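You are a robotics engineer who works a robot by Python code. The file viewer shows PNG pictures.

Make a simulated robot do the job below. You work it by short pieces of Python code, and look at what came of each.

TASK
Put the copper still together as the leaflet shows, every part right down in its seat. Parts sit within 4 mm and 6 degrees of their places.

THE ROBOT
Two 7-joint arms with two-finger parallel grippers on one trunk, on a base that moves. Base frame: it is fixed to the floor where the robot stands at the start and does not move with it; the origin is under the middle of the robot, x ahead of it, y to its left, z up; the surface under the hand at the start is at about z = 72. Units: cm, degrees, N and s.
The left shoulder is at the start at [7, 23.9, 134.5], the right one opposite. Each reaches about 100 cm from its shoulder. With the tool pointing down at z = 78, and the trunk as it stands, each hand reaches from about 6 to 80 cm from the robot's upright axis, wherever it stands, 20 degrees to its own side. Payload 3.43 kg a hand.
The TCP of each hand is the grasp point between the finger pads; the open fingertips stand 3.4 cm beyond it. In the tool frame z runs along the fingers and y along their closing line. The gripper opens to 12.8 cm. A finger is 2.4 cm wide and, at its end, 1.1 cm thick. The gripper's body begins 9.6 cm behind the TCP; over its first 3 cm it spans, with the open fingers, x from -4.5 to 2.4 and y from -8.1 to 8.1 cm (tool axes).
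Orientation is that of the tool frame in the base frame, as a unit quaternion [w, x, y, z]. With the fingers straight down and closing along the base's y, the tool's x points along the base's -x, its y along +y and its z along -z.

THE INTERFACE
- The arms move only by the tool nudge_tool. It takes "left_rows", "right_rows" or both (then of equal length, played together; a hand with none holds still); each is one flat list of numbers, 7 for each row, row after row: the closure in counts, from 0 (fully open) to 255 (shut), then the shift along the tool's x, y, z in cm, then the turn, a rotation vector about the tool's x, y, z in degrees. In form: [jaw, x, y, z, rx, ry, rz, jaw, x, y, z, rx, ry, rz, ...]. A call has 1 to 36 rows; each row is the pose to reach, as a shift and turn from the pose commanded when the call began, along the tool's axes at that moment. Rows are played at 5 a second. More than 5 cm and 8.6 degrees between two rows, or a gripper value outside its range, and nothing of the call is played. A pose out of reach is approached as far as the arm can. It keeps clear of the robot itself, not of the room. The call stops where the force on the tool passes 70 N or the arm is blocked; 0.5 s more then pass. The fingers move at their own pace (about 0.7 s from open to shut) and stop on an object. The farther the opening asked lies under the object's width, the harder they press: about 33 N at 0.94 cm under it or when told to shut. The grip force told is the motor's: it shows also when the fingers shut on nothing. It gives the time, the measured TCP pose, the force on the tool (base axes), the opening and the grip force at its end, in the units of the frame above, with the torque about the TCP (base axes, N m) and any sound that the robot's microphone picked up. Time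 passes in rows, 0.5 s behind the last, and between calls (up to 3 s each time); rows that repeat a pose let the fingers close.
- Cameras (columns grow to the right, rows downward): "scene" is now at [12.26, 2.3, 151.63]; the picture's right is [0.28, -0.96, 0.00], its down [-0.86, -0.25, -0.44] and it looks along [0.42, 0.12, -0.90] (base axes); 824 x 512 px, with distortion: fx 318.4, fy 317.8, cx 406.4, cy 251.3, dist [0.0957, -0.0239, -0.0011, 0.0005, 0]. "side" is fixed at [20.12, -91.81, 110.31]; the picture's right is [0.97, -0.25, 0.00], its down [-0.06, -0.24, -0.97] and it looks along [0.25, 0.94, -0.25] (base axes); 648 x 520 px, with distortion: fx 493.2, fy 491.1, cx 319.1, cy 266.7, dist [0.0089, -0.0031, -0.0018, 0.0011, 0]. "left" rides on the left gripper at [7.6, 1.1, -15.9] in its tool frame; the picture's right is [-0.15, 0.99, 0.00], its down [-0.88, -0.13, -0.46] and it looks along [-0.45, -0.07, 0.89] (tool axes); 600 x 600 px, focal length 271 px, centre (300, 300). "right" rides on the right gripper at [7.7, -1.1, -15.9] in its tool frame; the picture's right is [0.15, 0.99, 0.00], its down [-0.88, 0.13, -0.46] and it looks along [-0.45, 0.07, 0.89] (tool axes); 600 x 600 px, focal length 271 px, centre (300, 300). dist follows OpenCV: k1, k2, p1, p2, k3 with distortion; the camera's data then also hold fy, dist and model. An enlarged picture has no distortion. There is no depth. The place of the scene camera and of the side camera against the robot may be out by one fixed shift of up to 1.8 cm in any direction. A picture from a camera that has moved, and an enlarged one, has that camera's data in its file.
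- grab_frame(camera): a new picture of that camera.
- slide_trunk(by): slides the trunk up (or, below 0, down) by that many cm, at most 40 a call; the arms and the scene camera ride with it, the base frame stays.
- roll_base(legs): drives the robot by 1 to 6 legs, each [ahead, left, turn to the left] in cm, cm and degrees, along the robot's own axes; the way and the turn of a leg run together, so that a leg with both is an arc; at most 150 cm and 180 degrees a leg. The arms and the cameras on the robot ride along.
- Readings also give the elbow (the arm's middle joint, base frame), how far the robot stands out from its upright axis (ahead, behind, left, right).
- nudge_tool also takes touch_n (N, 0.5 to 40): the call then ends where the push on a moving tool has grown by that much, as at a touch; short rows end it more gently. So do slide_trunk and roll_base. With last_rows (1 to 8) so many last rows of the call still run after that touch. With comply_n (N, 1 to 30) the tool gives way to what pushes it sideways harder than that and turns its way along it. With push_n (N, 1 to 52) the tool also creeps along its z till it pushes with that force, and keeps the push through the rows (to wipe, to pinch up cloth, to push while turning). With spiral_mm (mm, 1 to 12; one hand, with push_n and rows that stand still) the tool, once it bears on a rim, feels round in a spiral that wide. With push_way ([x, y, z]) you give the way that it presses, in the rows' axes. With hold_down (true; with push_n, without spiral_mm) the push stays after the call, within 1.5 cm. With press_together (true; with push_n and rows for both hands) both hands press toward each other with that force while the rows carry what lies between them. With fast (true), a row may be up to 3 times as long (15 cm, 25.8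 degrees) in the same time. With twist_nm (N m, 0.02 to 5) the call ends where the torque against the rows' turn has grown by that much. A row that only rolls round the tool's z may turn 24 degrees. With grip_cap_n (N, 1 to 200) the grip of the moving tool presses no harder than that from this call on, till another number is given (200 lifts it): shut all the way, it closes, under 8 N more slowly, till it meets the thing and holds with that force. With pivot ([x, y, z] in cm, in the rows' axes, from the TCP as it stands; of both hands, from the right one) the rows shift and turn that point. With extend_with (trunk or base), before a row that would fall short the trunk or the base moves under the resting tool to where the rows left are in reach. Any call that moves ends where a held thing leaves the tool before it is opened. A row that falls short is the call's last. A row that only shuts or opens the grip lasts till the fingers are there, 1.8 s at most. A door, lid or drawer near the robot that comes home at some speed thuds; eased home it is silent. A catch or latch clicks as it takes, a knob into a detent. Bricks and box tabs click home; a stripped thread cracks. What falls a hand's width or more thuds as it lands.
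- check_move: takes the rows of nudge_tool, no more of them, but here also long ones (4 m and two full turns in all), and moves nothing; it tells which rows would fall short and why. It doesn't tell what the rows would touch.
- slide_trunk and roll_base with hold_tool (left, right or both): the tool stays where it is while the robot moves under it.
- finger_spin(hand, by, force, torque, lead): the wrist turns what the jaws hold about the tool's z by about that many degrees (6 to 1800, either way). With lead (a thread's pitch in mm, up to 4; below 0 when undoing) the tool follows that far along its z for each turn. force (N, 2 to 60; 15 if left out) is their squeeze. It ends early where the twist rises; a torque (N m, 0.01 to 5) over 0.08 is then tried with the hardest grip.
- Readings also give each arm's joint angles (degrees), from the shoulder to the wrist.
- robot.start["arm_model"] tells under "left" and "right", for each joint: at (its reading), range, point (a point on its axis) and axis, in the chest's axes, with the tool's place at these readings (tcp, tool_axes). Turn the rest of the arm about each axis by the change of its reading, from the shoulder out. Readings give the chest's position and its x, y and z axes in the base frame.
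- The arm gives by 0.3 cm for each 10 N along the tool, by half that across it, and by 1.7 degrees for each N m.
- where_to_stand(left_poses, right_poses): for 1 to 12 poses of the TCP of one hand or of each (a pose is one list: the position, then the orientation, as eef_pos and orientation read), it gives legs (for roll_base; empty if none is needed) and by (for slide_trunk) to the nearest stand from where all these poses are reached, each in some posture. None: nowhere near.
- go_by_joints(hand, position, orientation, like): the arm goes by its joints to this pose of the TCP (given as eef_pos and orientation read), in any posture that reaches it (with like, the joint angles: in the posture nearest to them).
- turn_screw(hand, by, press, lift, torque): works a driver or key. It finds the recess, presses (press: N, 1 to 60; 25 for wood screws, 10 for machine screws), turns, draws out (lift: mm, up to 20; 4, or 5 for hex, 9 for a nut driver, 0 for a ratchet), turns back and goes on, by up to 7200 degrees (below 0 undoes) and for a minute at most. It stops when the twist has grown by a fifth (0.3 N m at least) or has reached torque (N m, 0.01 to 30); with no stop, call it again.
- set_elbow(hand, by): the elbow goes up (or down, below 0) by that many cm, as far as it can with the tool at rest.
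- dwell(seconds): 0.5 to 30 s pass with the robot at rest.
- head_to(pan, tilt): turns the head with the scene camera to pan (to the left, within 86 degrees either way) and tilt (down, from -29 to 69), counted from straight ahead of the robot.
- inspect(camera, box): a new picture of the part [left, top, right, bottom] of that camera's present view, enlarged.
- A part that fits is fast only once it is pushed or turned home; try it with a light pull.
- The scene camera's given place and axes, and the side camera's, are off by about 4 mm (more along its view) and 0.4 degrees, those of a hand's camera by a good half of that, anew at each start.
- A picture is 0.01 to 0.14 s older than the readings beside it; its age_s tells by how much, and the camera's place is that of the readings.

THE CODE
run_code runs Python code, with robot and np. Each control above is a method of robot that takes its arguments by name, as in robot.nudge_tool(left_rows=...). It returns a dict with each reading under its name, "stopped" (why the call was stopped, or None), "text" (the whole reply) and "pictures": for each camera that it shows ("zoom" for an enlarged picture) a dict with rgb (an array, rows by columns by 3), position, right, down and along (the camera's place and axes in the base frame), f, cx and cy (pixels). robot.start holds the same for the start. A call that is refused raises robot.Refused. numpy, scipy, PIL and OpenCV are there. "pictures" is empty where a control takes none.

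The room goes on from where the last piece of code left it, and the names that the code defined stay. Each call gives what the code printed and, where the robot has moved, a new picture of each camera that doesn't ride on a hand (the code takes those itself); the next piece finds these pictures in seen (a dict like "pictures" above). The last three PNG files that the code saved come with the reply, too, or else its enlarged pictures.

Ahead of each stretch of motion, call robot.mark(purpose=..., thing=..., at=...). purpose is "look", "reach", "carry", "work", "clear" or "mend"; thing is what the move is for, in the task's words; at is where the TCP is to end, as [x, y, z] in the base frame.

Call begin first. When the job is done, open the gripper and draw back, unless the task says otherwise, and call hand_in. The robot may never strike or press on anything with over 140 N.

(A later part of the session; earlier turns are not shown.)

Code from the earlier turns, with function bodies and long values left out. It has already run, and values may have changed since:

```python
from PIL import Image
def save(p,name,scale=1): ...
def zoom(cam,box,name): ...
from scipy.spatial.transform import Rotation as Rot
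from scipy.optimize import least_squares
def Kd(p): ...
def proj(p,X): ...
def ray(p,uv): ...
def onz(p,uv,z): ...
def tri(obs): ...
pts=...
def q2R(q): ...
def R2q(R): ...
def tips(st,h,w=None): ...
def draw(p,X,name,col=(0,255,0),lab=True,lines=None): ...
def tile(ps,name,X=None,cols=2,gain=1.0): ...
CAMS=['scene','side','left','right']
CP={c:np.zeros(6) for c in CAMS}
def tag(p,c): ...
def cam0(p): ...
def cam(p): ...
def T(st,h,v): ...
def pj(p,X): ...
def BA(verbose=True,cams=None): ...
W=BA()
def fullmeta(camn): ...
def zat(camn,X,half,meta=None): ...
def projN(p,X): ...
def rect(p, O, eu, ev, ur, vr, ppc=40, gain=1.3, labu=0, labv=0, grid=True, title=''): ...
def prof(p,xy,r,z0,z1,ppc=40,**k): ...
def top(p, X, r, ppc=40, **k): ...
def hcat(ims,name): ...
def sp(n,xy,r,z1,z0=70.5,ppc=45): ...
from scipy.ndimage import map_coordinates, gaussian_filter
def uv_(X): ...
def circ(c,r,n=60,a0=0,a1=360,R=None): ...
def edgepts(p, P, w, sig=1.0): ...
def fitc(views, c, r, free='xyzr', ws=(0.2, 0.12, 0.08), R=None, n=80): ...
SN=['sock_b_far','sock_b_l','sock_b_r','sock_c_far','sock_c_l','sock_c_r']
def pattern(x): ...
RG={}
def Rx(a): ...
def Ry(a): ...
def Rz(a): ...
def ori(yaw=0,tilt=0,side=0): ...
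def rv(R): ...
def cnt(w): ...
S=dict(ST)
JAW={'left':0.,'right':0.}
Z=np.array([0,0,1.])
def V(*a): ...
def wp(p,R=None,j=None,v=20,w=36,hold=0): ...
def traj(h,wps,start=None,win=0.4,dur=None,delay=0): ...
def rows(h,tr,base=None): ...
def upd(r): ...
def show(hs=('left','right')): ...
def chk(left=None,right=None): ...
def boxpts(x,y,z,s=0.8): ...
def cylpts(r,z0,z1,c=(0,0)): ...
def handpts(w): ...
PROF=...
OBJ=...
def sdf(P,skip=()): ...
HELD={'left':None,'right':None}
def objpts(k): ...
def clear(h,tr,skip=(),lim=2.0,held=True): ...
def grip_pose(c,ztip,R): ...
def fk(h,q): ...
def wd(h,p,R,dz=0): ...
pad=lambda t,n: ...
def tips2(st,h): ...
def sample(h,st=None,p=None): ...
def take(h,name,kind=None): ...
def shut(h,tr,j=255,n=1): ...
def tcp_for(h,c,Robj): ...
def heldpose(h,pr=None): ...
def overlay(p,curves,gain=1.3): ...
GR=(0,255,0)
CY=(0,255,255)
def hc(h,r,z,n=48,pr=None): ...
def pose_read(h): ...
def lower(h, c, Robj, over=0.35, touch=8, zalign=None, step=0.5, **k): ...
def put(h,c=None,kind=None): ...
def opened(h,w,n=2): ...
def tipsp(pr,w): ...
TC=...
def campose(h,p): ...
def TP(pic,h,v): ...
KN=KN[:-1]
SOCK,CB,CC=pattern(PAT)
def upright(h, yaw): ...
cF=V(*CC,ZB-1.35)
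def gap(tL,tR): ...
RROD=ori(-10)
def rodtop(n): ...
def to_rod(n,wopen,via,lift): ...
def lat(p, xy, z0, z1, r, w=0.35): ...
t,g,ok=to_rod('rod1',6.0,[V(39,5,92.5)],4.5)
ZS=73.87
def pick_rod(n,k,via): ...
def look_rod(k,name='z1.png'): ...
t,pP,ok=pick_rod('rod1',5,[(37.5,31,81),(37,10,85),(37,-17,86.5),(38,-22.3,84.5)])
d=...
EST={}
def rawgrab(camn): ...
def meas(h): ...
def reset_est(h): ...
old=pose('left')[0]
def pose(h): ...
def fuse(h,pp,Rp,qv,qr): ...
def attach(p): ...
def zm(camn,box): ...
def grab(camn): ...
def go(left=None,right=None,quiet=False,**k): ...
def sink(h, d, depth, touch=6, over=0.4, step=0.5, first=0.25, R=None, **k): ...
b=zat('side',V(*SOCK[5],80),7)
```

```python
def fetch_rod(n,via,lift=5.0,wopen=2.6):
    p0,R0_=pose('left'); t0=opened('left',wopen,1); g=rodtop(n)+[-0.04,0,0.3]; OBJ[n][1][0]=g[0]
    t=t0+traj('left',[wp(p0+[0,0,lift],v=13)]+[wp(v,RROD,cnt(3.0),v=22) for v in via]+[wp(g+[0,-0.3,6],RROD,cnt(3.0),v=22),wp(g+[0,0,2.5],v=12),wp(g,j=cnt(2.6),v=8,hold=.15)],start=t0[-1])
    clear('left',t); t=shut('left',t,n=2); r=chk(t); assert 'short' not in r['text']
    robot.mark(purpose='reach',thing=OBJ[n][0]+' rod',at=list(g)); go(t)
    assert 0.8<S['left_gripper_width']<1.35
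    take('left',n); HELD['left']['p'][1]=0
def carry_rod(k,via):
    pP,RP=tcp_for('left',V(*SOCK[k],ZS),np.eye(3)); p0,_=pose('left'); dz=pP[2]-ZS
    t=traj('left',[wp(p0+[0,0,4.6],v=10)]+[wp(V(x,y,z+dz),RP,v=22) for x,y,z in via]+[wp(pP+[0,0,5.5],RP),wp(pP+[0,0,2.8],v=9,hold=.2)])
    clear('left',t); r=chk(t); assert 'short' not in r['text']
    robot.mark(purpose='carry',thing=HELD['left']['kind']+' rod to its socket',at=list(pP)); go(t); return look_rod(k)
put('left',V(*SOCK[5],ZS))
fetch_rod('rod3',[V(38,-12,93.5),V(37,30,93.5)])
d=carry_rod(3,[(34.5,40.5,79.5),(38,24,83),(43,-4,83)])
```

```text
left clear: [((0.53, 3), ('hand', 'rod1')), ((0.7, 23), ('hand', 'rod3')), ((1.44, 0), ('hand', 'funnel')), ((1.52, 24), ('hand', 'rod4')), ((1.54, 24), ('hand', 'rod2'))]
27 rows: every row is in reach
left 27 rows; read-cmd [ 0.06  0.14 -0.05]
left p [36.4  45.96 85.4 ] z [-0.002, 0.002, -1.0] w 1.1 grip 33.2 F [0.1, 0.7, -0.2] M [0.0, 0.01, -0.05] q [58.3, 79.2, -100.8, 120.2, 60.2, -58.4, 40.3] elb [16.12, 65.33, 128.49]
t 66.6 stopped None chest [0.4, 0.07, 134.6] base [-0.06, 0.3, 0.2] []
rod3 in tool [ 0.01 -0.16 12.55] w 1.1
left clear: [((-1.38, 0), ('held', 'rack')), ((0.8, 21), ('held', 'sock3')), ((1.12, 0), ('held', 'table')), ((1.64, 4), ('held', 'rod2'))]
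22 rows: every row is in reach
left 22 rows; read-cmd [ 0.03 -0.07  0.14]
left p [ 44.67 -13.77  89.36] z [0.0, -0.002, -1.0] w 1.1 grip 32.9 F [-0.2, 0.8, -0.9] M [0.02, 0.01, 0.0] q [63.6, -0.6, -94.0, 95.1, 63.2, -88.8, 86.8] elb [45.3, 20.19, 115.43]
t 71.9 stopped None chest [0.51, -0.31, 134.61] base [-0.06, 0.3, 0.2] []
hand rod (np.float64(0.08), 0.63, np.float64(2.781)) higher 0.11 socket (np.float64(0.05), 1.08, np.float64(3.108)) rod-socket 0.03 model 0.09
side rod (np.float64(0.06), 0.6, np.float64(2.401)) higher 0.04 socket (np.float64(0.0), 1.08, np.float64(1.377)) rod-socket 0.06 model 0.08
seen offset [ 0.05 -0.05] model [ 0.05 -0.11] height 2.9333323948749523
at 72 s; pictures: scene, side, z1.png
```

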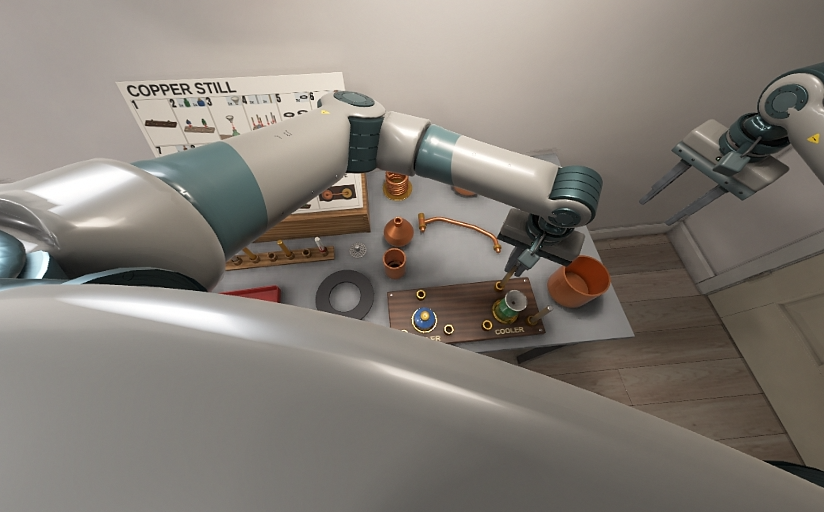

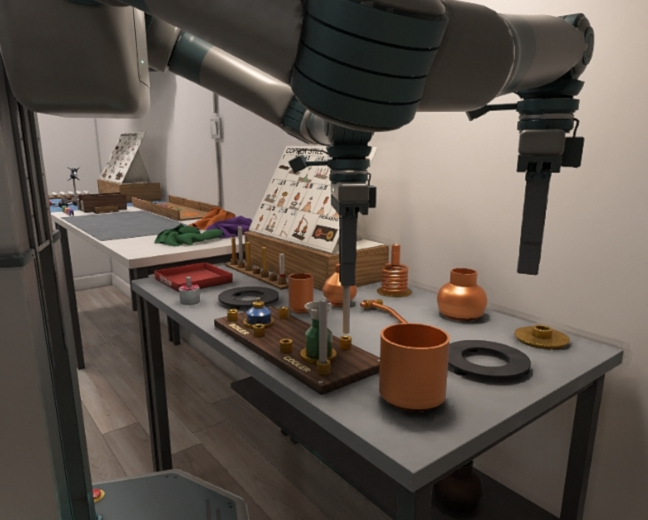

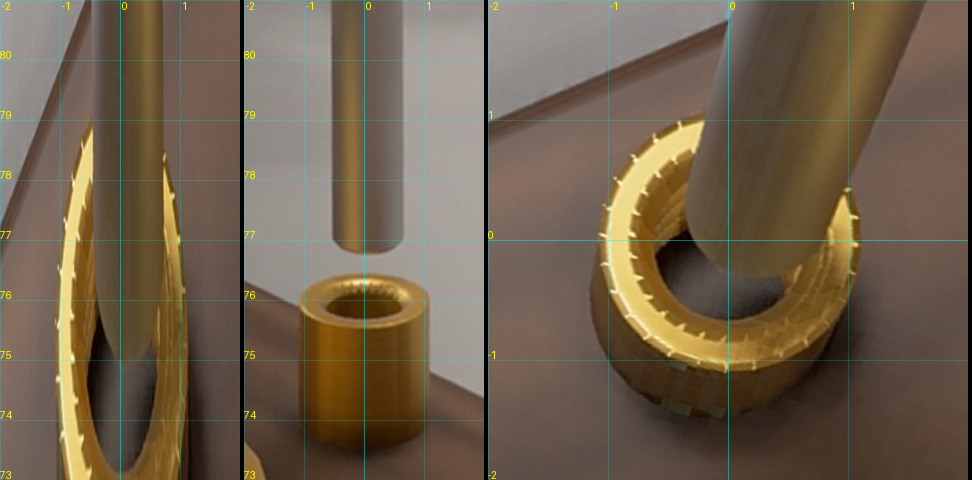

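```python
def seat_rod(k,d):
    robot.mark(purpose='carry',thing=HELD['left']['kind']+' rod into its socket',at=list(tcp_for('left',V(*SOCK[k],ZS),np.eye(3))[0]))
    hgt=heldpose('left')[0][2]-ZS; r=sink('left',-d,hgt,touch=8,first=0.3); e=heldpose('left')[0][2]-ZS; print('bottom above floor',round(e,2))
    assert abs(e)<0.25 and r['stopped']; put('left',V(*SOCK[k],ZS))
seat_rod(3,d)
fetch_rod('rod5',[V(43,-4,93),V(35,38,93)])
d=carry_rod(4,[(31.5,48.5,79.5),(36.5,26,82),(35,2,83)])
```

```text
left 7 rows; read-cmd [ 0.   -0.02  0.32]
left p [ 44.62 -13.73  86.34] z [-0.001, -0.0, -1.0] w 1.1 grip 32.6 F [-0.1, -0.3, 1.3] M [0.12, 0.03, -0.01] q [62.0, -0.8, -96.1, 92.2, 61.7, -86.0, 85.6] elb [44.76, 19.82, 113.96]
t 74.3 stopped stopped in row 7 (left hand): the force on the tool changed by as much as was asked; the commanded pose now lies on the row's line, as far along as the tool got chest [0.49, -0.29, 134.58] base [-0.06, 0.3, 0.2] []
went down 3.01 of 2.93
bottom above floor -0.08
left clear: [((0.37, 3), ('hand', 'rod3')), ((0.7, 23), ('hand', 'rod5')), ((1.46, 24), ('hand', 'rod6')), ((1.65, 24), ('hand', 'rod4')), ((1.7, 1), ('hand', 'funnel'))]
27 rows: every row is in reach
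left 27 rows; read-cmd [ 0.09  0.24 -0.14]
left p [32.91 54.44 85.31] z [-0.001, -0.008, -1.0] w 1.1 grip 32.7 F [-0.1, -1.8, 0.4] M [-0.19, 0.02, -0.02] q [55.0, 88.2, -100.1, 114.7, 66.6, -50.1, 24.8] elb [10.56, 66.8, 131.69]
t 80.7 stopped None chest [0.5, 0.19, 134.65] base [-0.06, 0.3, 0.2] []
rod5 in tool [ 0.05 -0.13 12.47] w 1.1
left clear: [((-1.4, 0), ('held', 'rack')), ((0.8, 22), ('held', 'sock4')), ((1.12, 0), ('held', 'table')), ((1.33, 4), ('held', 'rod4')), ((1.89, 0), ('hand', 'rod6'))]
23 rows: every row is in reach
left 23 rows; read-cmd [ 0.08 -0.28 -0.45]
left p [ 34.08 -12.55  88.68] z [0.003, -0.002, -1.0] w 1.1 grip 32.7 F [-0.1, 0.2, -0.4] M [0.02, -0.01, 0.02] q [58.8, -0.8, -98.1, 109.5, 57.8, -93.7, 101.4] elb [43.36, 19.96, 112.04]
t 85.5 stopped None chest [0.48, -0.28, 134.4] base [-0.06, 0.3, 0.2] []
hand rod (np.float64(0.175), 0.585, np.float64(2.611)) higher 0.165 socket (np.float64(0.01), 1.05, np.float64(3.046)) rod-socket 0.16 model 0.13
side rod (np.float64(0.23), 0.6, np.float64(0.545)) higher 0.215 socket (np.float64(0.03), 1.08, np.float64(1.598)) rod-socket 0.2 model 0.16
seen offset [ 0.16 -0.23] model [ 0.13 -0.18] height 2.3460549625694966
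at 86 s; pictures: scene, side, z1.png
```

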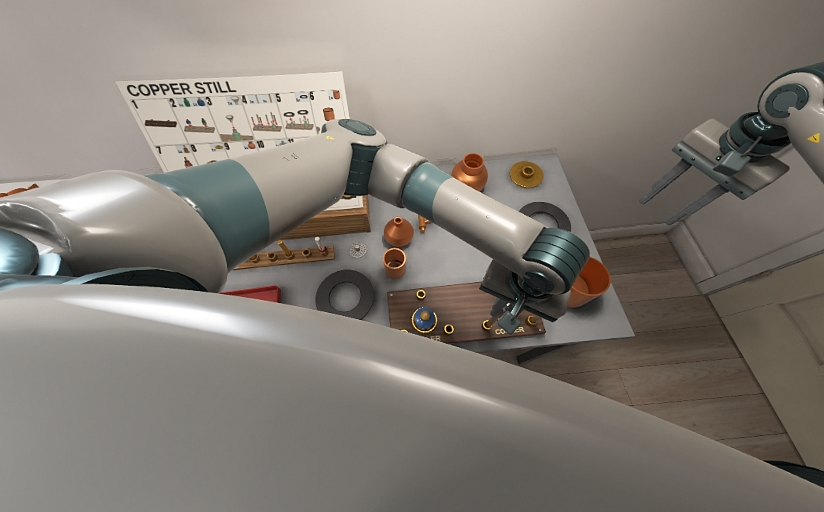

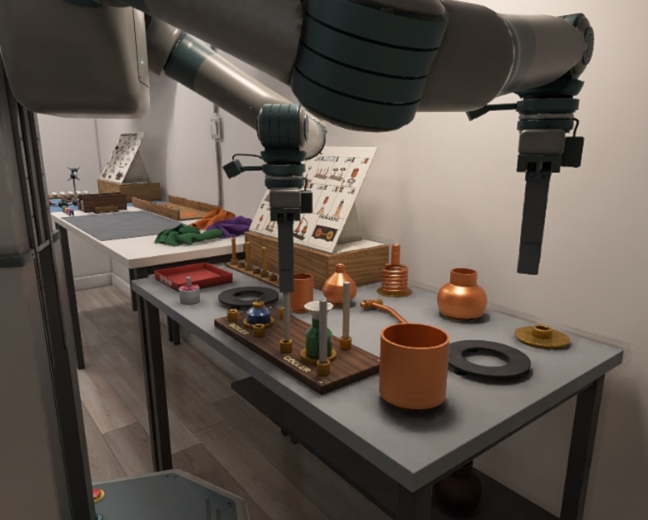

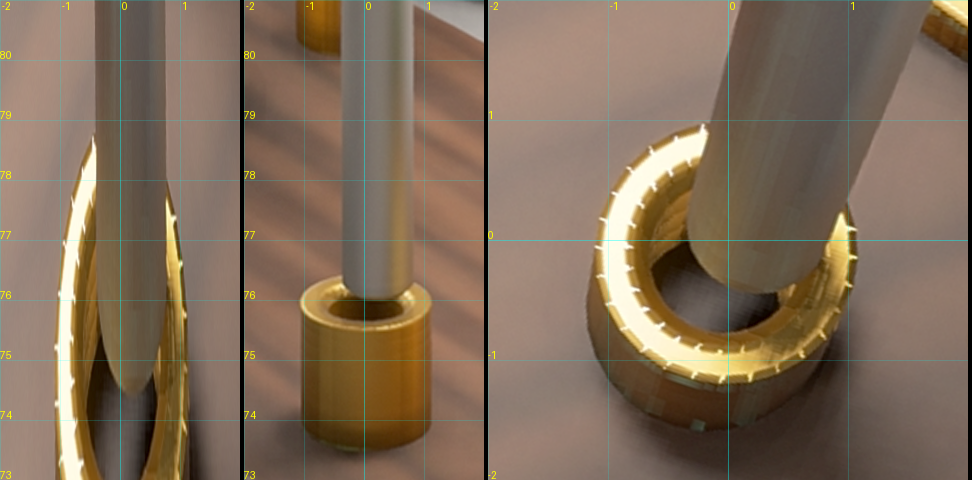

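```python
def seat_rod(k,d):
    robot.mark(purpose='carry',thing=HELD['left']['kind']+' rod into its socket',at=list(tcp_for('left',V(*SOCK[k],ZS),np.eye(3))[0]))
    hgt=heldpose('left')[0][2]-ZS; r=sink('left',-d,hgt,touch=8,first=max(0.0,hgt-2.5)); e=heldpose('left')[0][2]-ZS; print('bottom above floor',round(e,2))
    assert abs(e)<0.25 and r['stopped']; put('left',V(*SOCK[k],ZS))
seat_rod(4,d)
fetch_rod('rod2',[V(35,-3,92),V(37,28,89.5)],lift=5.3)
d=carry_rod(2,[(36.5,36,79),(35.5,16,82),(32.5,2,83)])
```

```text
left 7 rows; read-cmd [0.15 0.03 0.44]
left p [ 34.   -12.3   86.38] z [0.0, 0.0, -1.0] w 1.1 grip 32.8 F [-1.2, -0.4, 0.4] M [-0.13, 0.04, -0.01] q [57.6, -0.5, -100.0, 107.5, 56.2, -91.5, 100.3] elb [42.77, 20.64, 111.32]
t 87.8 stopped stopped in row 7 (left hand): the force on the tool changed by as much as was asked; the commanded pose now lies on the row's line, as far along as the tool got chest [0.54, -0.3, 134.64] base [-0.06, 0.3, 0.2] []
went down 2.3 of 2.35
bottom above floor 0.04
left clear: [((0.32, 3), ('hand', 'rod5')), ((0.7, 20), ('hand', 'rod2')), ((1.99, 1), ('hand', 'funnel'))]
24 rows: every row is in reach
left 24 rows; read-cmd [ 0.02  0.14 -0.1 ]
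left p [38.11 41.84 81.36] z [0.001, 0.001, -1.0] w 1.09 grip 33.2 F [0.3, -0.7, -0.5] M [-0.04, -0.01, 0.0] q [59.3, 71.0, -106.0, 117.3, 55.6, -56.8, 48.3] elb [21.26, 63.33, 124.96]
t 94.2 stopped None chest [0.49, 0.03, 134.44] base [-0.06, 0.3, 0.2] []
rod2 in tool [ 0.   -0.14  8.51] w 1.09
left clear: [((-1.4, 0), ('held', 'rack')), ((0.8, 17), ('held', 'sock2')), ((1.13, 0), ('held', 'table'))]
18 rows: every row is in reach
left 18 rows; read-cmd [ 0.04 -0.1   0.2 ]
left p [30.34 -3.98 85.35] z [0.004, -0.001, -1.0] w 1.09 grip 33.2 F [-0.3, -0.2, -1.0] M [-0.02, -0.01, 0.01] q [54.1, 9.8, -102.3, 121.2, 50.0, -93.9, 103.8] elb [40.97, 28.08, 108.74]
t 98.8 stopped None chest [0.46, -0.27, 134.47] base [-0.06, 0.3, 0.2] []
hand rod (np.float64(0.095), 0.585, np.float64(5.417)) higher 0.185 socket (np.float64(-0.04), 1.05, np.float64(5.156)) rod-socket 0.14 model 0.09
side rod (np.float64(0.13), 0.6, np.float64(2.161)) higher 0.135 socket (np.float64(0.01), 1.08, np.float64(0.843)) rod-socket 0.12 model 0.07
seen offset [ 0.1  -0.18] model [ 0.06 -0.11] height 2.973212973073032
at 99 s; pictures: scene, side, z1.png
```

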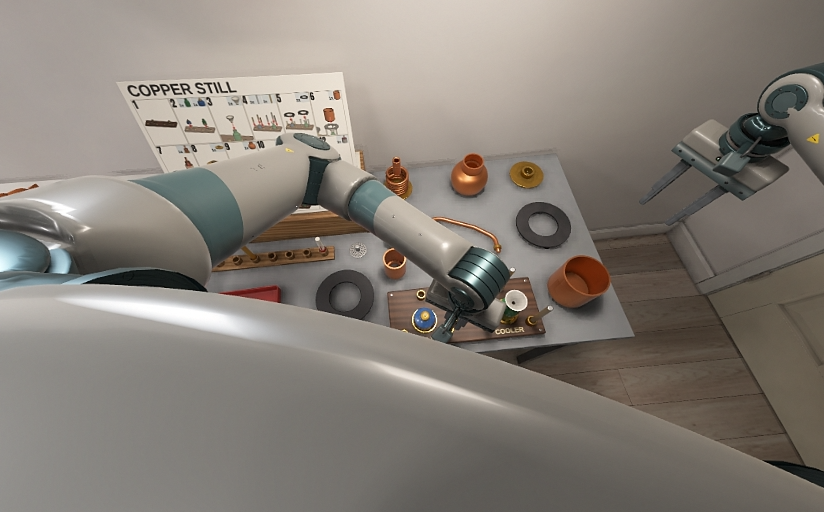

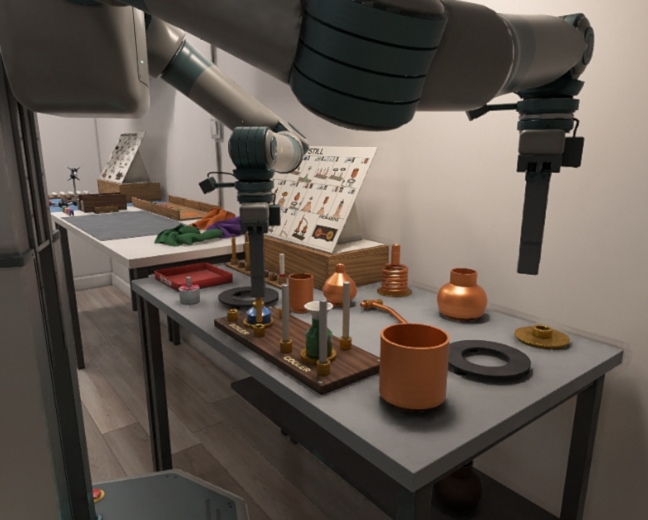

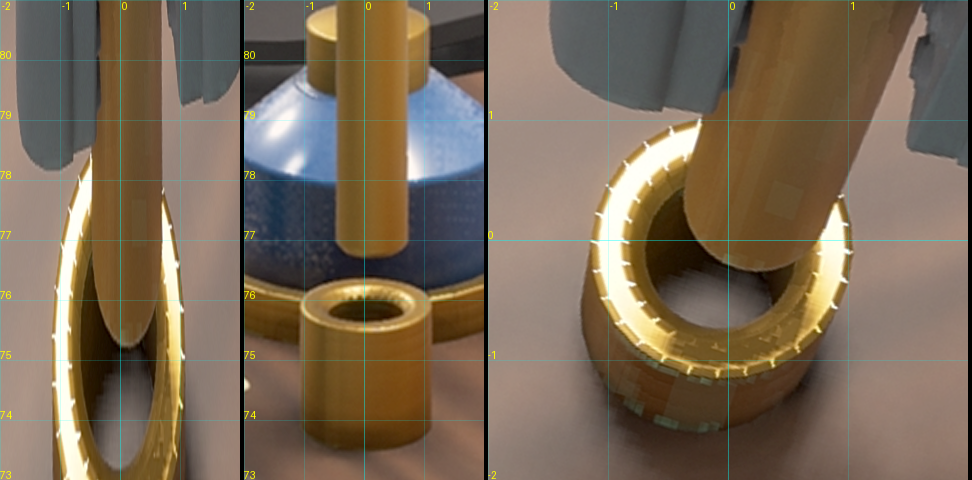

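```python
seat_rod(2,d)
fetch_rod('rod4',[V(32.5,5,89.5),V(35,36,89)],lift=6)
d=carry_rod(0,[(33.5,44,79),(36,24,80),(36.5,11,80)])
```

```text
left 7 rows; read-cmd [-0.05 -0.04  0.4 ]
left p [30.21 -3.83 82.38] z [0.003, -0.001, -1.0] w 1.09 grip 32.4 F [-0.5, 0.3, -0.1] M [0.04, 0.0, 0.04] q [52.5, 10.2, -104.5, 118.1, 47.3, -90.8, 102.3] elb [40.31, 28.48, 107.62]
t 101.0 stopped stopped in row 7 (left hand): the force on the tool changed by as much as was asked; the commanded pose now lies on the row's line, as far along as the tool got chest [0.49, -0.31, 134.48] base [-0.06, 0.3, 0.2] []
went down 2.97 of 2.97
bottom above floor -0.0
left clear: [((0.62, 3), ('hand', 'rod2')), ((0.7, 20), ('hand', 'rod4'))]
24 rows: every row is in reach
left 24 rows; read-cmd [-0.08 -0.03  0.02]
left p [34.47 49.9  81.47] z [-0.004, 0.002, -1.0] w 1.09 grip 33.2 F [0.2, 0.0, 0.3] M [0.0, -0.02, -0.01] q [57.9, 80.1, -107.4, 113.8, 59.2, -49.5, 36.3] elb [15.05, 65.37, 128.22]
t 107.5 stopped None chest [0.45, 0.1, 134.74] base [-0.06, 0.3, 0.2] []
rod4 in tool [-0.1   0.03  8.62] w 1.09
left clear: [((-1.38, 0), ('held', 'rack')), ((0.8, 17), ('held', 'sock0')), ((1.12, 0), ('held', 'table'))]
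18 rows: every row is in reach
left 18 rows; read-cmd [ 0.26  0.08 -0.1 ]
left p [36.93  4.78 85.2 ] z [-0.004, -0.003, -1.0] w 1.09 grip 33.1 F [0.0, 0.0, -1.7] M [0.02, -0.01, 0.0] q [59.1, 23.7, -101.5, 122.3, 53.2, -86.1, 92.7] elb [41.34, 38.33, 113.27]
t 111.9 stopped None chest [0.51, -0.2, 134.54] base [-0.06, 0.3, 0.2] []
hand rod (np.float64(-0.075), 0.585, np.float64(4.179)) higher -0.07 socket (np.float64(0.07), 1.05, np.float64(4.193)) rod-socket -0.15 model -0.11
side rod (np.float64(0.195), 0.615, np.float64(0.9)) higher 0.13 socket (np.float64(0.01), 1.08, np.float64(1.433)) rod-socket 0.18 model 0.22
seen offset [0.2  0.08] model [0.23 0.03] height 2.71251952161235
at 112 s; pictures: scene, side, z1.png
```

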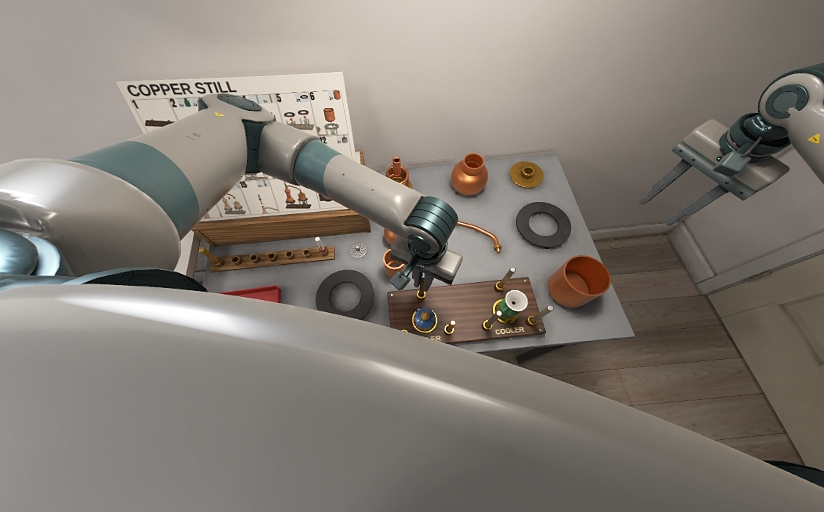

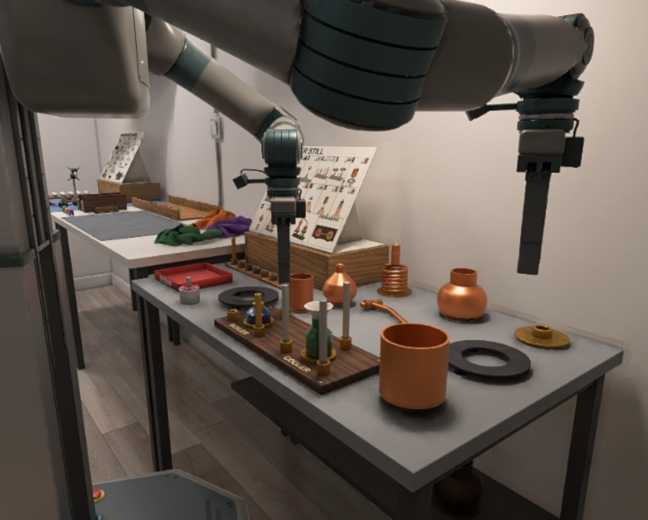

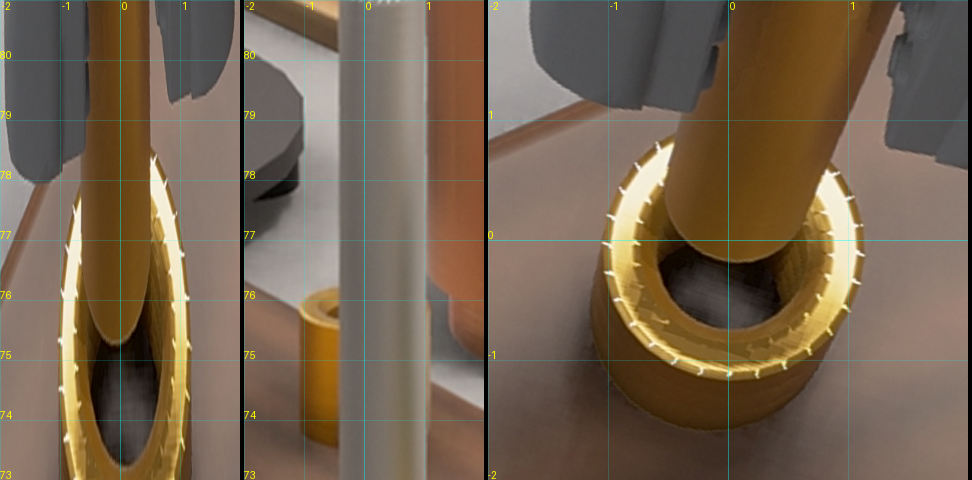

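```python
seat_rod(0,V(0.22,0.08))
fetch_rod('rod6',[V(36,13,89),V(32,46,89)],lift=6)
d=carry_rod(1,[(30,51,78.5),(30,26,78.5),(27.5,12,79)])
```

```text
left 7 rows; read-cmd [-0.07  0.04  0.41]
left p [36.67  4.72 82.29] z [-0.004, -0.001, -1.0] w 1.09 grip 32.8 F [-0.1, 0.3, 6.8] M [0.12, 0.0, 0.0] q [56.7, 23.3, -102.7, 119.1, 50.4, -84.2, 91.4] elb [40.71, 37.93, 111.58]
t 113.7 stopped None chest [0.36, -0.11, 134.43] base [-0.06, 0.3, 0.2] []
went down 2.9 of 2.71
bottom above floor -0.19
Traceback (most recent call last):
  File "code48", line 2, in <module>
    seat_rod(0,V(0.22,0.08))
    ~~~~~~~~^^^^^^^^^^^^^^^^
  File "code46", line 5, in seat_rod
    assert abs(e)<0.25 and r['stopped']; put('left',V(*SOCK[k],ZS))
           ^^^^^^^^^^^^^^^^^^^^^^^^^^^^
AssertionError
at 114 s; pictures: scene, side
```

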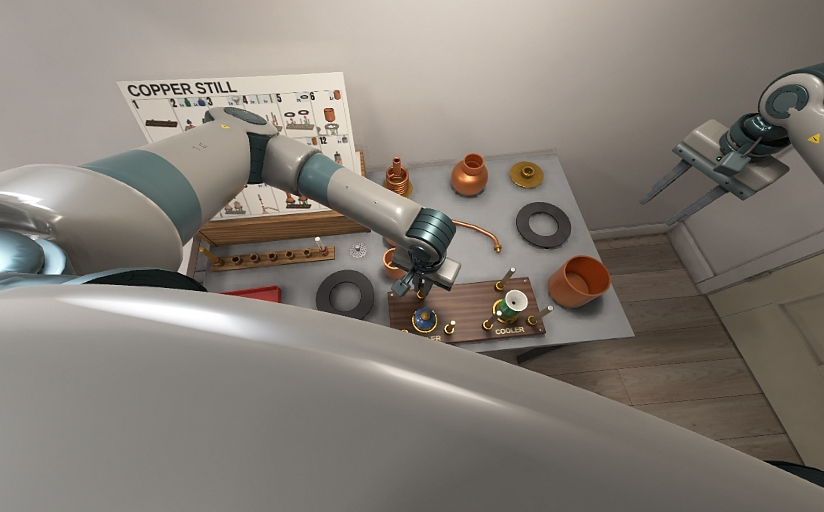

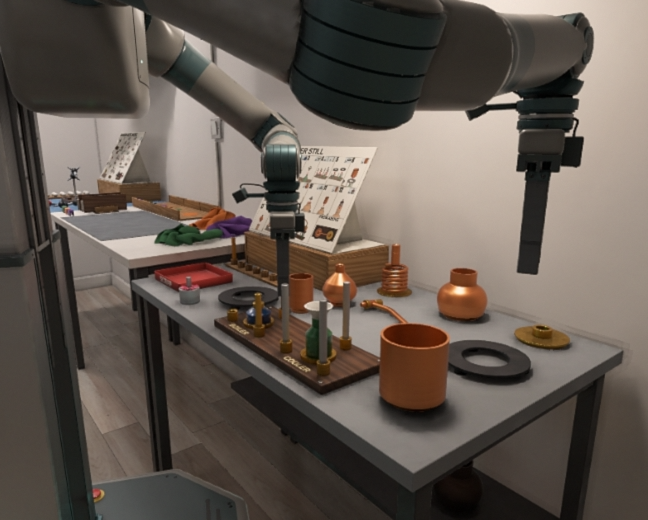

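```python
def seat_rod(k,d):
    robot.mark(purpose='carry',thing=HELD['left']['kind']+' rod into its socket',at=list(tcp_for('left',V(*SOCK[k],ZS),np.eye(3))[0]))
    hgt=heldpose('left')[0][2]-ZS; r=sink('left',-d,hgt,touch=8,over=0.6,first=max(0.0,hgt-2.5)); e=heldpose('left')[0][2]-ZS; print('bottom above floor',round(e,2))
    assert abs(e)<0.28 and (r['stopped'] or S['left_contact_force'][2]>4); put('left',V(*SOCK[k],ZS))
put('left',V(*SOCK[0],ZS)); EST['left'][0][2]-=0.2; EST['left'][2][2]=.15**2
fetch_rod('rod6',[V(36,13,89),V(32,46,89)],lift=6)
d=carry_rod(1,[(30,51,78.5),(30,26,78.5),(27.5,12,79)])
```

```text
left clear: [((0.52, 3), ('hand', 'rod4')), ((0.7, 21), ('hand', 'rod6'))]
24 rows: every row is in reach
left 24 rows; read-cmd [-0.14 -0.01  0.13]
left p [30.92 58.22 81.57] z [0.001, 0.003, -1.0] w 1.09 grip 32.8 F [-0.2, 1.0, 0.9] M [0.03, -0.01, 0.0] q [54.0, 87.9, -105.6, 108.2, 66.2, -42.4, 21.2] elb [10.1, 66.22, 131.26]
t 120.6 stopped None chest [0.36, 0.09, 134.59] base [-0.06, 0.3, 0.2] []
rod6 in tool [-0.12  0.01  8.72] w 1.09
left clear: [((-1.4, 0), ('held', 'rack')), ((0.8, 17), ('held', 'sock1')), ((1.13, 0), ('held', 'table'))]
19 rows: every row is in reach
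left 19 rows; read-cmd [-0.01 -0.08  0.22]
left p [25.97  5.93 85.59] z [0.004, 0.002, -1.0] w 1.09 grip 32.9 F [0.2, -0.2, -0.8] M [0.0, -0.02, 0.05] q [50.1, 22.8, -104.6, 135.7, 42.8, -97.1, 104.9] elb [37.9, 37.71, 107.28]
t 125.7 stopped None chest [0.59, -0.23, 134.4] base [-0.06, 0.3, 0.2] []
hand rod (np.float64(0.105), 0.585, np.float64(6.157)) higher 0.23 socket (np.float64(0.08), 1.05, np.float64(5.461)) rod-socket 0.02 model 0.07
side rod (np.float64(0.035), 0.585, np.float64(1.091)) higher 0.055 socket (np.float64(0.03), 1.08, np.float64(2.477)) rod-socket 0.01 model 0.02
seen offset [ 0.   -0.03] model [ 0.02 -0.08] height 3.0020447343013075
at 126 s; pictures: scene, side, z1.png
```

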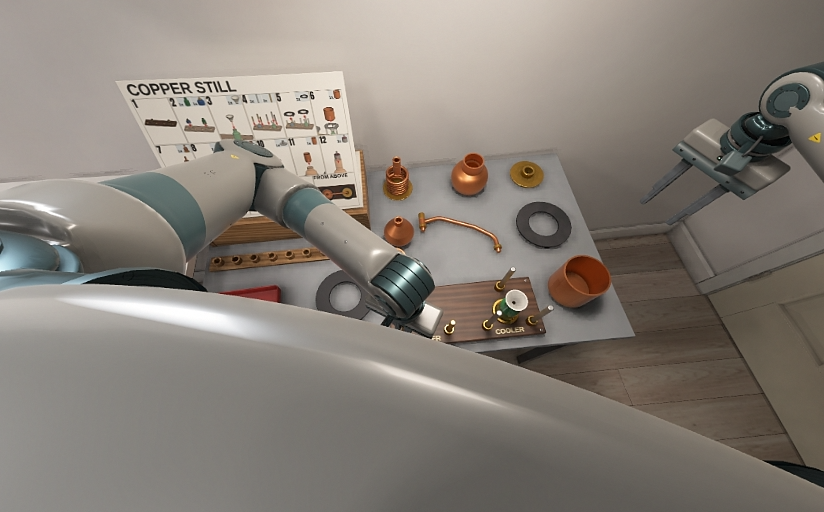

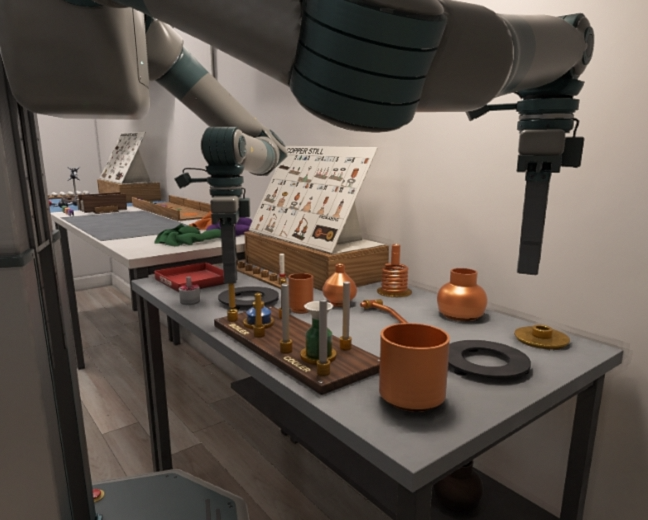

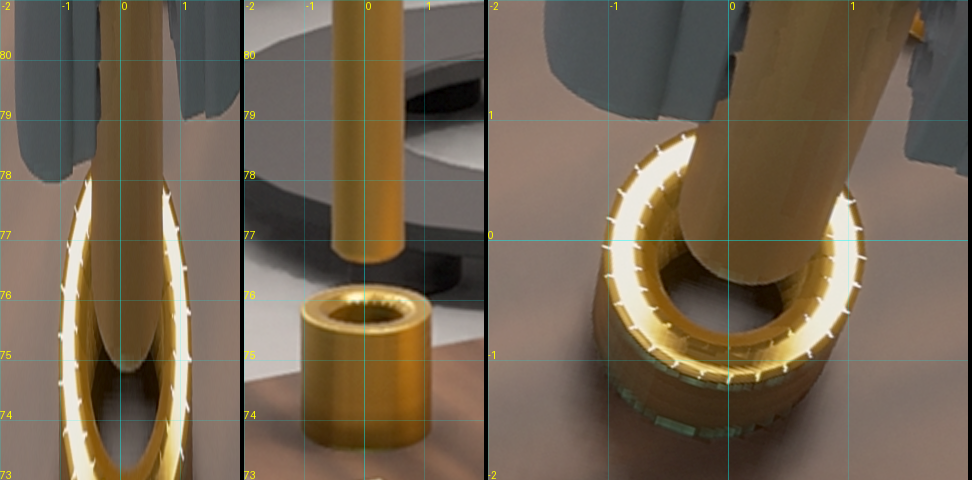

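```python
seat_rod(1,d)
for nm in('ring1','ring2'):
    vs=RG[nm]; x,e,k=fitc(vs,W[nm],7.33,ws=(0.25,0.15,0.1),n=150); print(nm,x,e,k); W[nm]=x[:3]; OBJ[nm][1][:2]=x[:2]
    print(fitc(vs,W[nm],4.05,ws=(0.15,0.1),n=150))
RA_={'ring1':-126.8,'ring2':-161.2}
def ringcv(c,ang,R=np.eye(3),col=GR):
    cv=[(circ(c+R[:,2]*1.5,7.33,120,R=R),col),(circ(c+R[:,2]*1.5,4.05,60,R=R),col)]
    for k in range(3):
        a=np.radians(ang+120*k); s=c+R@V(6.2*np.cos(a),6.2*np.sin(a),0); cv+=[(circ(s,1.07,28,R=R),CY),(circ(s+R[:,2]*.5,1.07,28,R=R),CY)]
    return cv
ims=[overlay(RG['ring1'][2],ringcv(V(*W['ring1'][:2],72),RA_['ring1']),2.2),overlay(RG['ring2'][0],ringcv(V(*W['ring2'][:2],72.05),RA_['ring2']),2.2)]
ims[0].crop((60,150,600,400)).resize((1350,625),Image.LANCZOS).save('z1.png'); ims[1].crop((60,120,600,400)).resize((1350,700),Image.LANCZOS).save('z2.png')
```

```text
left 7 rows; read-cmd [0.05 0.09 0.64]
left p [25.99  6.   82.63] z [0.002, 0.001, -1.0] w 1.09 grip 32.7 F [-1.3, 0.0, -0.9] M [-0.05, 0.11, 0.01] q [48.3, 23.5, -106.5, 131.7, 39.7, -93.4, 102.6] elb [36.8, 37.93, 106.8]
t 127.8 stopped stopped in row 7 (left hand): the force on the tool changed by as much as was asked; the commanded pose now lies on the row's line, as far along as the tool got chest [0.54, -0.15, 134.55] base [-0.06, 0.3, 0.2] []
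went down 2.97 of 3.0
bottom above floor 0.04
ring1 [31.44 23.36 73.49  7.35] 0.46 552
(array([31.44, 23.36, 73.4 ,  3.99]), 0.29, 520)
ring2 [ 67.37 -22.51  73.79   7.33] 0.67 359
(array([ 67.39, -22.5 ,  73.7 ,   3.99]), 0.52, 361)
at 128 s; pictures: scene, side, z1.png, z2.png
```

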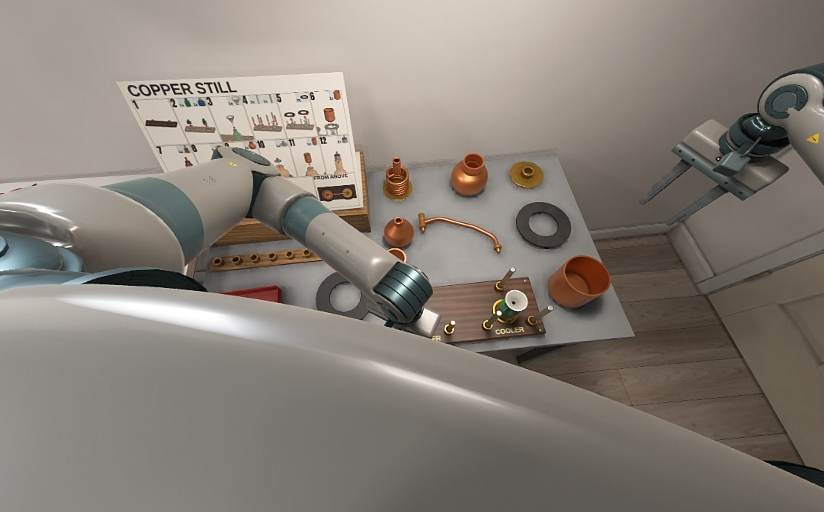

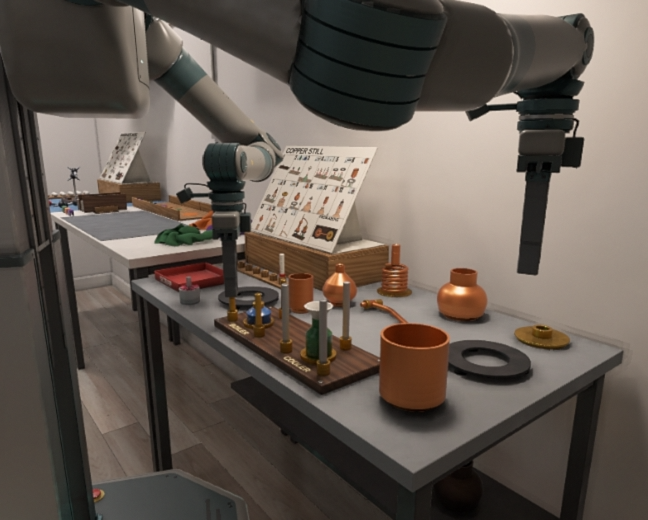

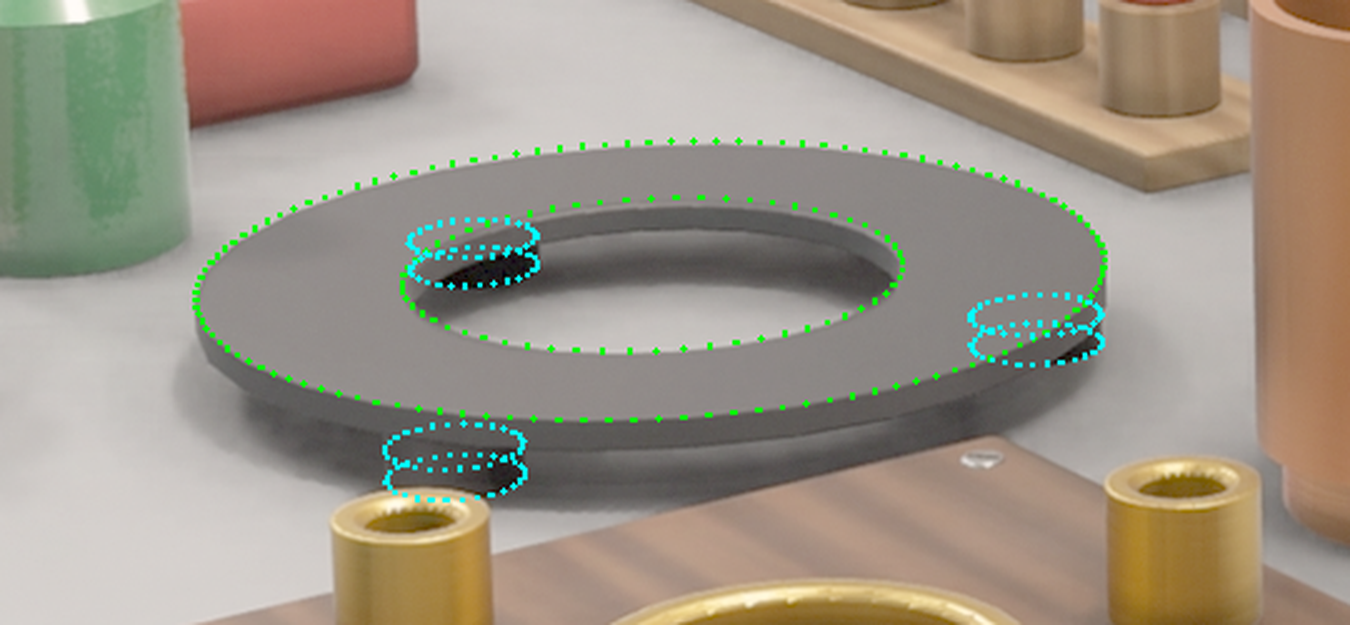

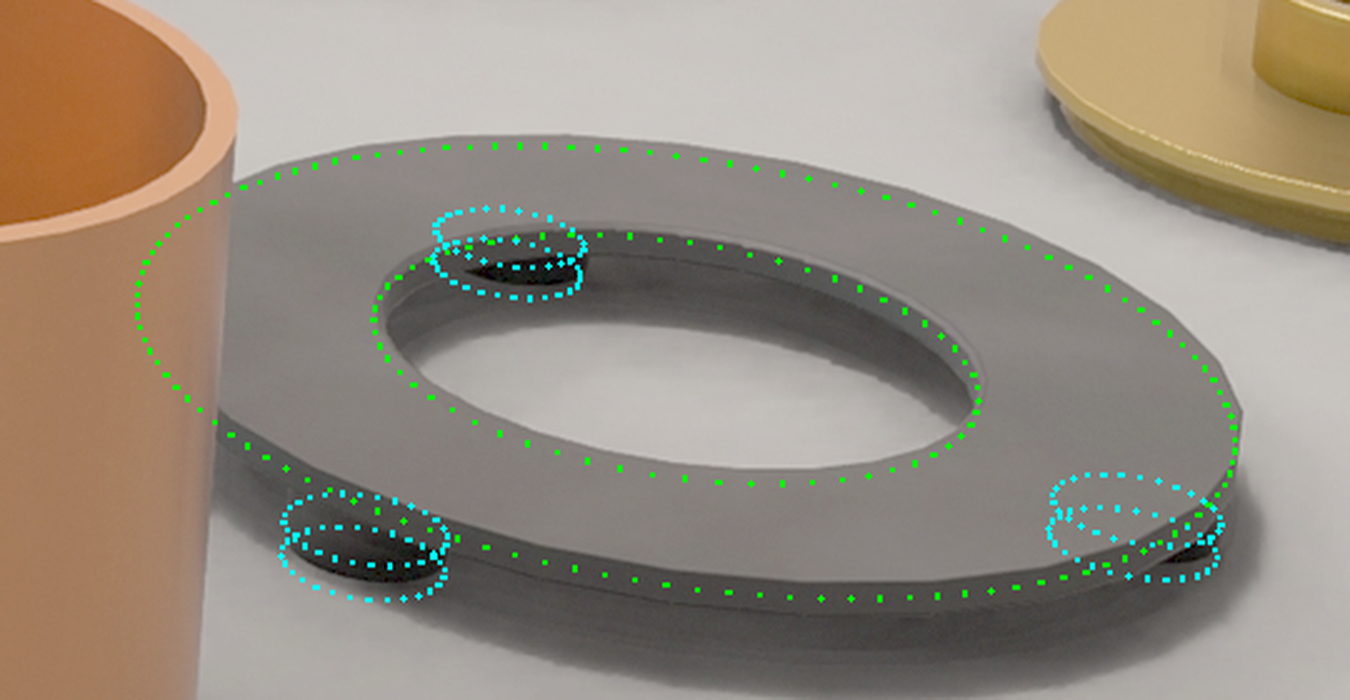

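```python
RG['ring2'].append(zat('right',W['ring2'],8.5))
for nm in('ring1','ring2'):
    pts[nm+'c']=[]
    for v in RG[nm]:
        best=None
        for dz in(0,-.25,.25):
            x,e,k=fitc([v],W[nm]+[0,0,dz],7.34,'xy',ws=(0.25,0.15,0.1),n=150)
            if best is None or e/max(k,1)<best[1]: best=(x,e/max(k,1),e,k)
        x=fitc([v],best[0][:3],7.34,'xyz' if v['cam']!='side' else 'xy',ws=(.12,.08),n=150); print(nm,v['cam'],x)
        if not(nm=='ring2' and v is RG[nm][2]): pts[nm+'c'].append((v,tuple(projN(v,x[0][None,:3])[0])))
EQ=[SN,['screw_fl','screw_fr','screw_nr'],['rod1','rod3','rod5'],['rod2','rod4','rod6'],['ring1c','ring2c']]
def BA(verbose=True):
    cams=CAMS; names=list(pts); X0=np.array([tri(pts[n])[0] for n in names]); ix={n:i for i,n in enumerate(names)}
    def f(x):
        for i,c in enumerate(cams): CP[c]=x[6*i:6*i+6]
        X=x[24:].reshape(-1,3); r=[]
        for n,P in zip(names,X):
            for p,uv in pts[n]:
                s=0.8+(0.05*p['f']/np.linalg.norm(P-cam0(p)[0]) if p['cam'] in('left','right') else 0); r+=list((pj(p,P)-uv)/s)
        for p,uv,P,s in KN: r+=list((pj(p,P)-uv)/s)
        for g in EQ: z=X[[ix[n] for n in g],2]; r+=list((z-z.mean())/0.015)
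        for c in cams:
            s=(0.25,0.25) if c in('left','right') else (1.2,0.45); r+=list(CP[c][:3]/s[0])+list(CP[c][3:]/s[1])
        return np.array(r)
    s=least_squares(f,np.r_[np.concatenate([CP[c] for c in cams]),X0.ravel()],loss='soft_l1'); f(s.x); X=s.x[24:].reshape(-1,3)
    for c in CAMS: print(c,CP[c])
    if verbose:
        for n,P in zip(names,X): print(n,P,[round(float(np.linalg.norm(pj(p,P)-uv)),1) for p,uv in pts[n]])
        print([np.round(pj(p,P)-uv,1).tolist() for p,uv,P,s in KN])
    return dict(zip(names,X))
CPo={k:v.copy() for k,v in CP.items()}; Wb=BA()
```

```text
ring1 left (array([31.44, 23.4 , 73.56,  7.34]), 0.35, 149)
ring1 right (array([31.47, 23.31, 73.6 ,  7.34]), 0.39, 139)
ring1 side (array([31.51, 24.13, 73.24,  7.34]), 0.34, 144)
ring1 scene (array([31.38, 23.3 , 73.72,  7.34]), 0.31, 107)
ring2 side (array([ 67.74, -22.08,  73.54,   7.34]), 0.38, 122)
ring2 scene (array([ 67.22, -22.46,  73.88,   7.34]), 0.23, 144)
ring2 right (array([ 67.37, -22.47,  73.85,   7.34]), 0.31, 103)
ring2 right (array([ 67.39, -22.64,  73.53,   7.34]), 0.41, 144)
scene [ 0.29  0.66 -0.79 -0.01 -0.12  0.23]
side [-0.76  0.04 -0.88  0.19  0.12  0.06]
left [ 0.12 -0.01 -0.26  0.05  0.2   0.1 ]
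right [-0.02 -0.05 -0.09  0.04  0.03 -0.15]
sock_b_far [36.72  4.76 75.84] [0.4, 1.3, 0.5, 0.7]
sock_b_r [30.24 -3.83 75.84] [0.2, 0.6]
sock_c_far [ 44.58 -13.65  75.84] [0.2, 0.6]
sock_c_l [ 33.87 -12.32  75.84] [0.0, 0.1]
sock_c_r [ 38.09 -22.2   75.84] [0.1, 0.3]
onion [52.22 15.37 81.83] [0.5, 0.1, 0.3]
column [42.32 13.33 80.26] [1.7, 0.3, 2.1]
funnel [67.55  8.5  75.35] [0.5, 0.6, 0.6, 4.4]
burner [75.45 12.68 77.61] [0.8, 0.1, 0.0, 2.6]
boiler [76.19  0.82 82.43] [0.2, 2.0, 0.1]
coil [68.63 20.85 84.62] [0.2, 0.6, 5.2]
lid [ 84.16 -15.77  74.68] [0.7, 0.8, 0.4]
bottle [22.18 32.63 79.36] [0.7, 0.4, 2.5]
basket [17.46 26.13 78.29] [2.7, 0.1, 4.0]
thermo [41.62 33.44 80.91] [0.5, 0.6, 0.8]
rod1 [39.89 37.61 85.2 ] [0.2, 0.3, 0.3]
rod2 [38.09 41.68 81.26] [0.3, 0.3, 0.9, 1.4]
rod3 [36.36 45.87 85.2 ] [0.3, 0.3, 1.1]
rod4 [34.56 49.93 81.27] [0.3, 0.5]
rod5 [32.83 54.14 85.2 ] [0.2, 0.5]
rod6 [31.06 58.18 81.27] [0.4, 0.6]
sieve [45.26 25.2  74.38] [0.2, 1.2, 0.8]
screw_fl [34.95 12.05 73.8 ] [0.7, 0.7, 0.6, 0.3]
screw_fr [ 48.65 -19.96  73.8 ] [0.2, 0.5]
screw_nr [ 36.96 -24.95  73.8 ] [0.2, 0.5]
sock_b_l [26.1   6.1  75.84] [0.5, 0.4]
fun_mouth [ 47.12  -4.02 100.91] [5.3, 2.7, 0.2]
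ring1c [31.39 23.39 73.53] [0.6, 0.2, 0.9, 0.3]
ring2c [ 67.41 -22.54  73.54] [1.5, 0.3, 1.7]
[[0.3, 1.5], [-0.9, 0.1], [-4.2, -0.0], [1.8, -2.1], [0.5, -0.4], [2.5, -3.8], [-0.2, 0.6], [1.9, 3.0], [0.9, 1.6], [-0.4, -1.1], [-0.0, -0.8], [-0.9, 0.3], [-1.3, -0.8], [-0.0, 0.3], [-0.2, 1.2], [0.2, -0.7], [-1.3, -0.3], [-2.5, -1.9], [-1.3, 0.8], [-0.7, 3.3], [0.9, -2.0], [-0.8, -2.4], [1.3, 4.5], [0.1, -1.9], [-5.0, 1.0], [1.4, -0.5], [1.6, -2.6]]
at 128 s; pictures: 304_zoom.png
```

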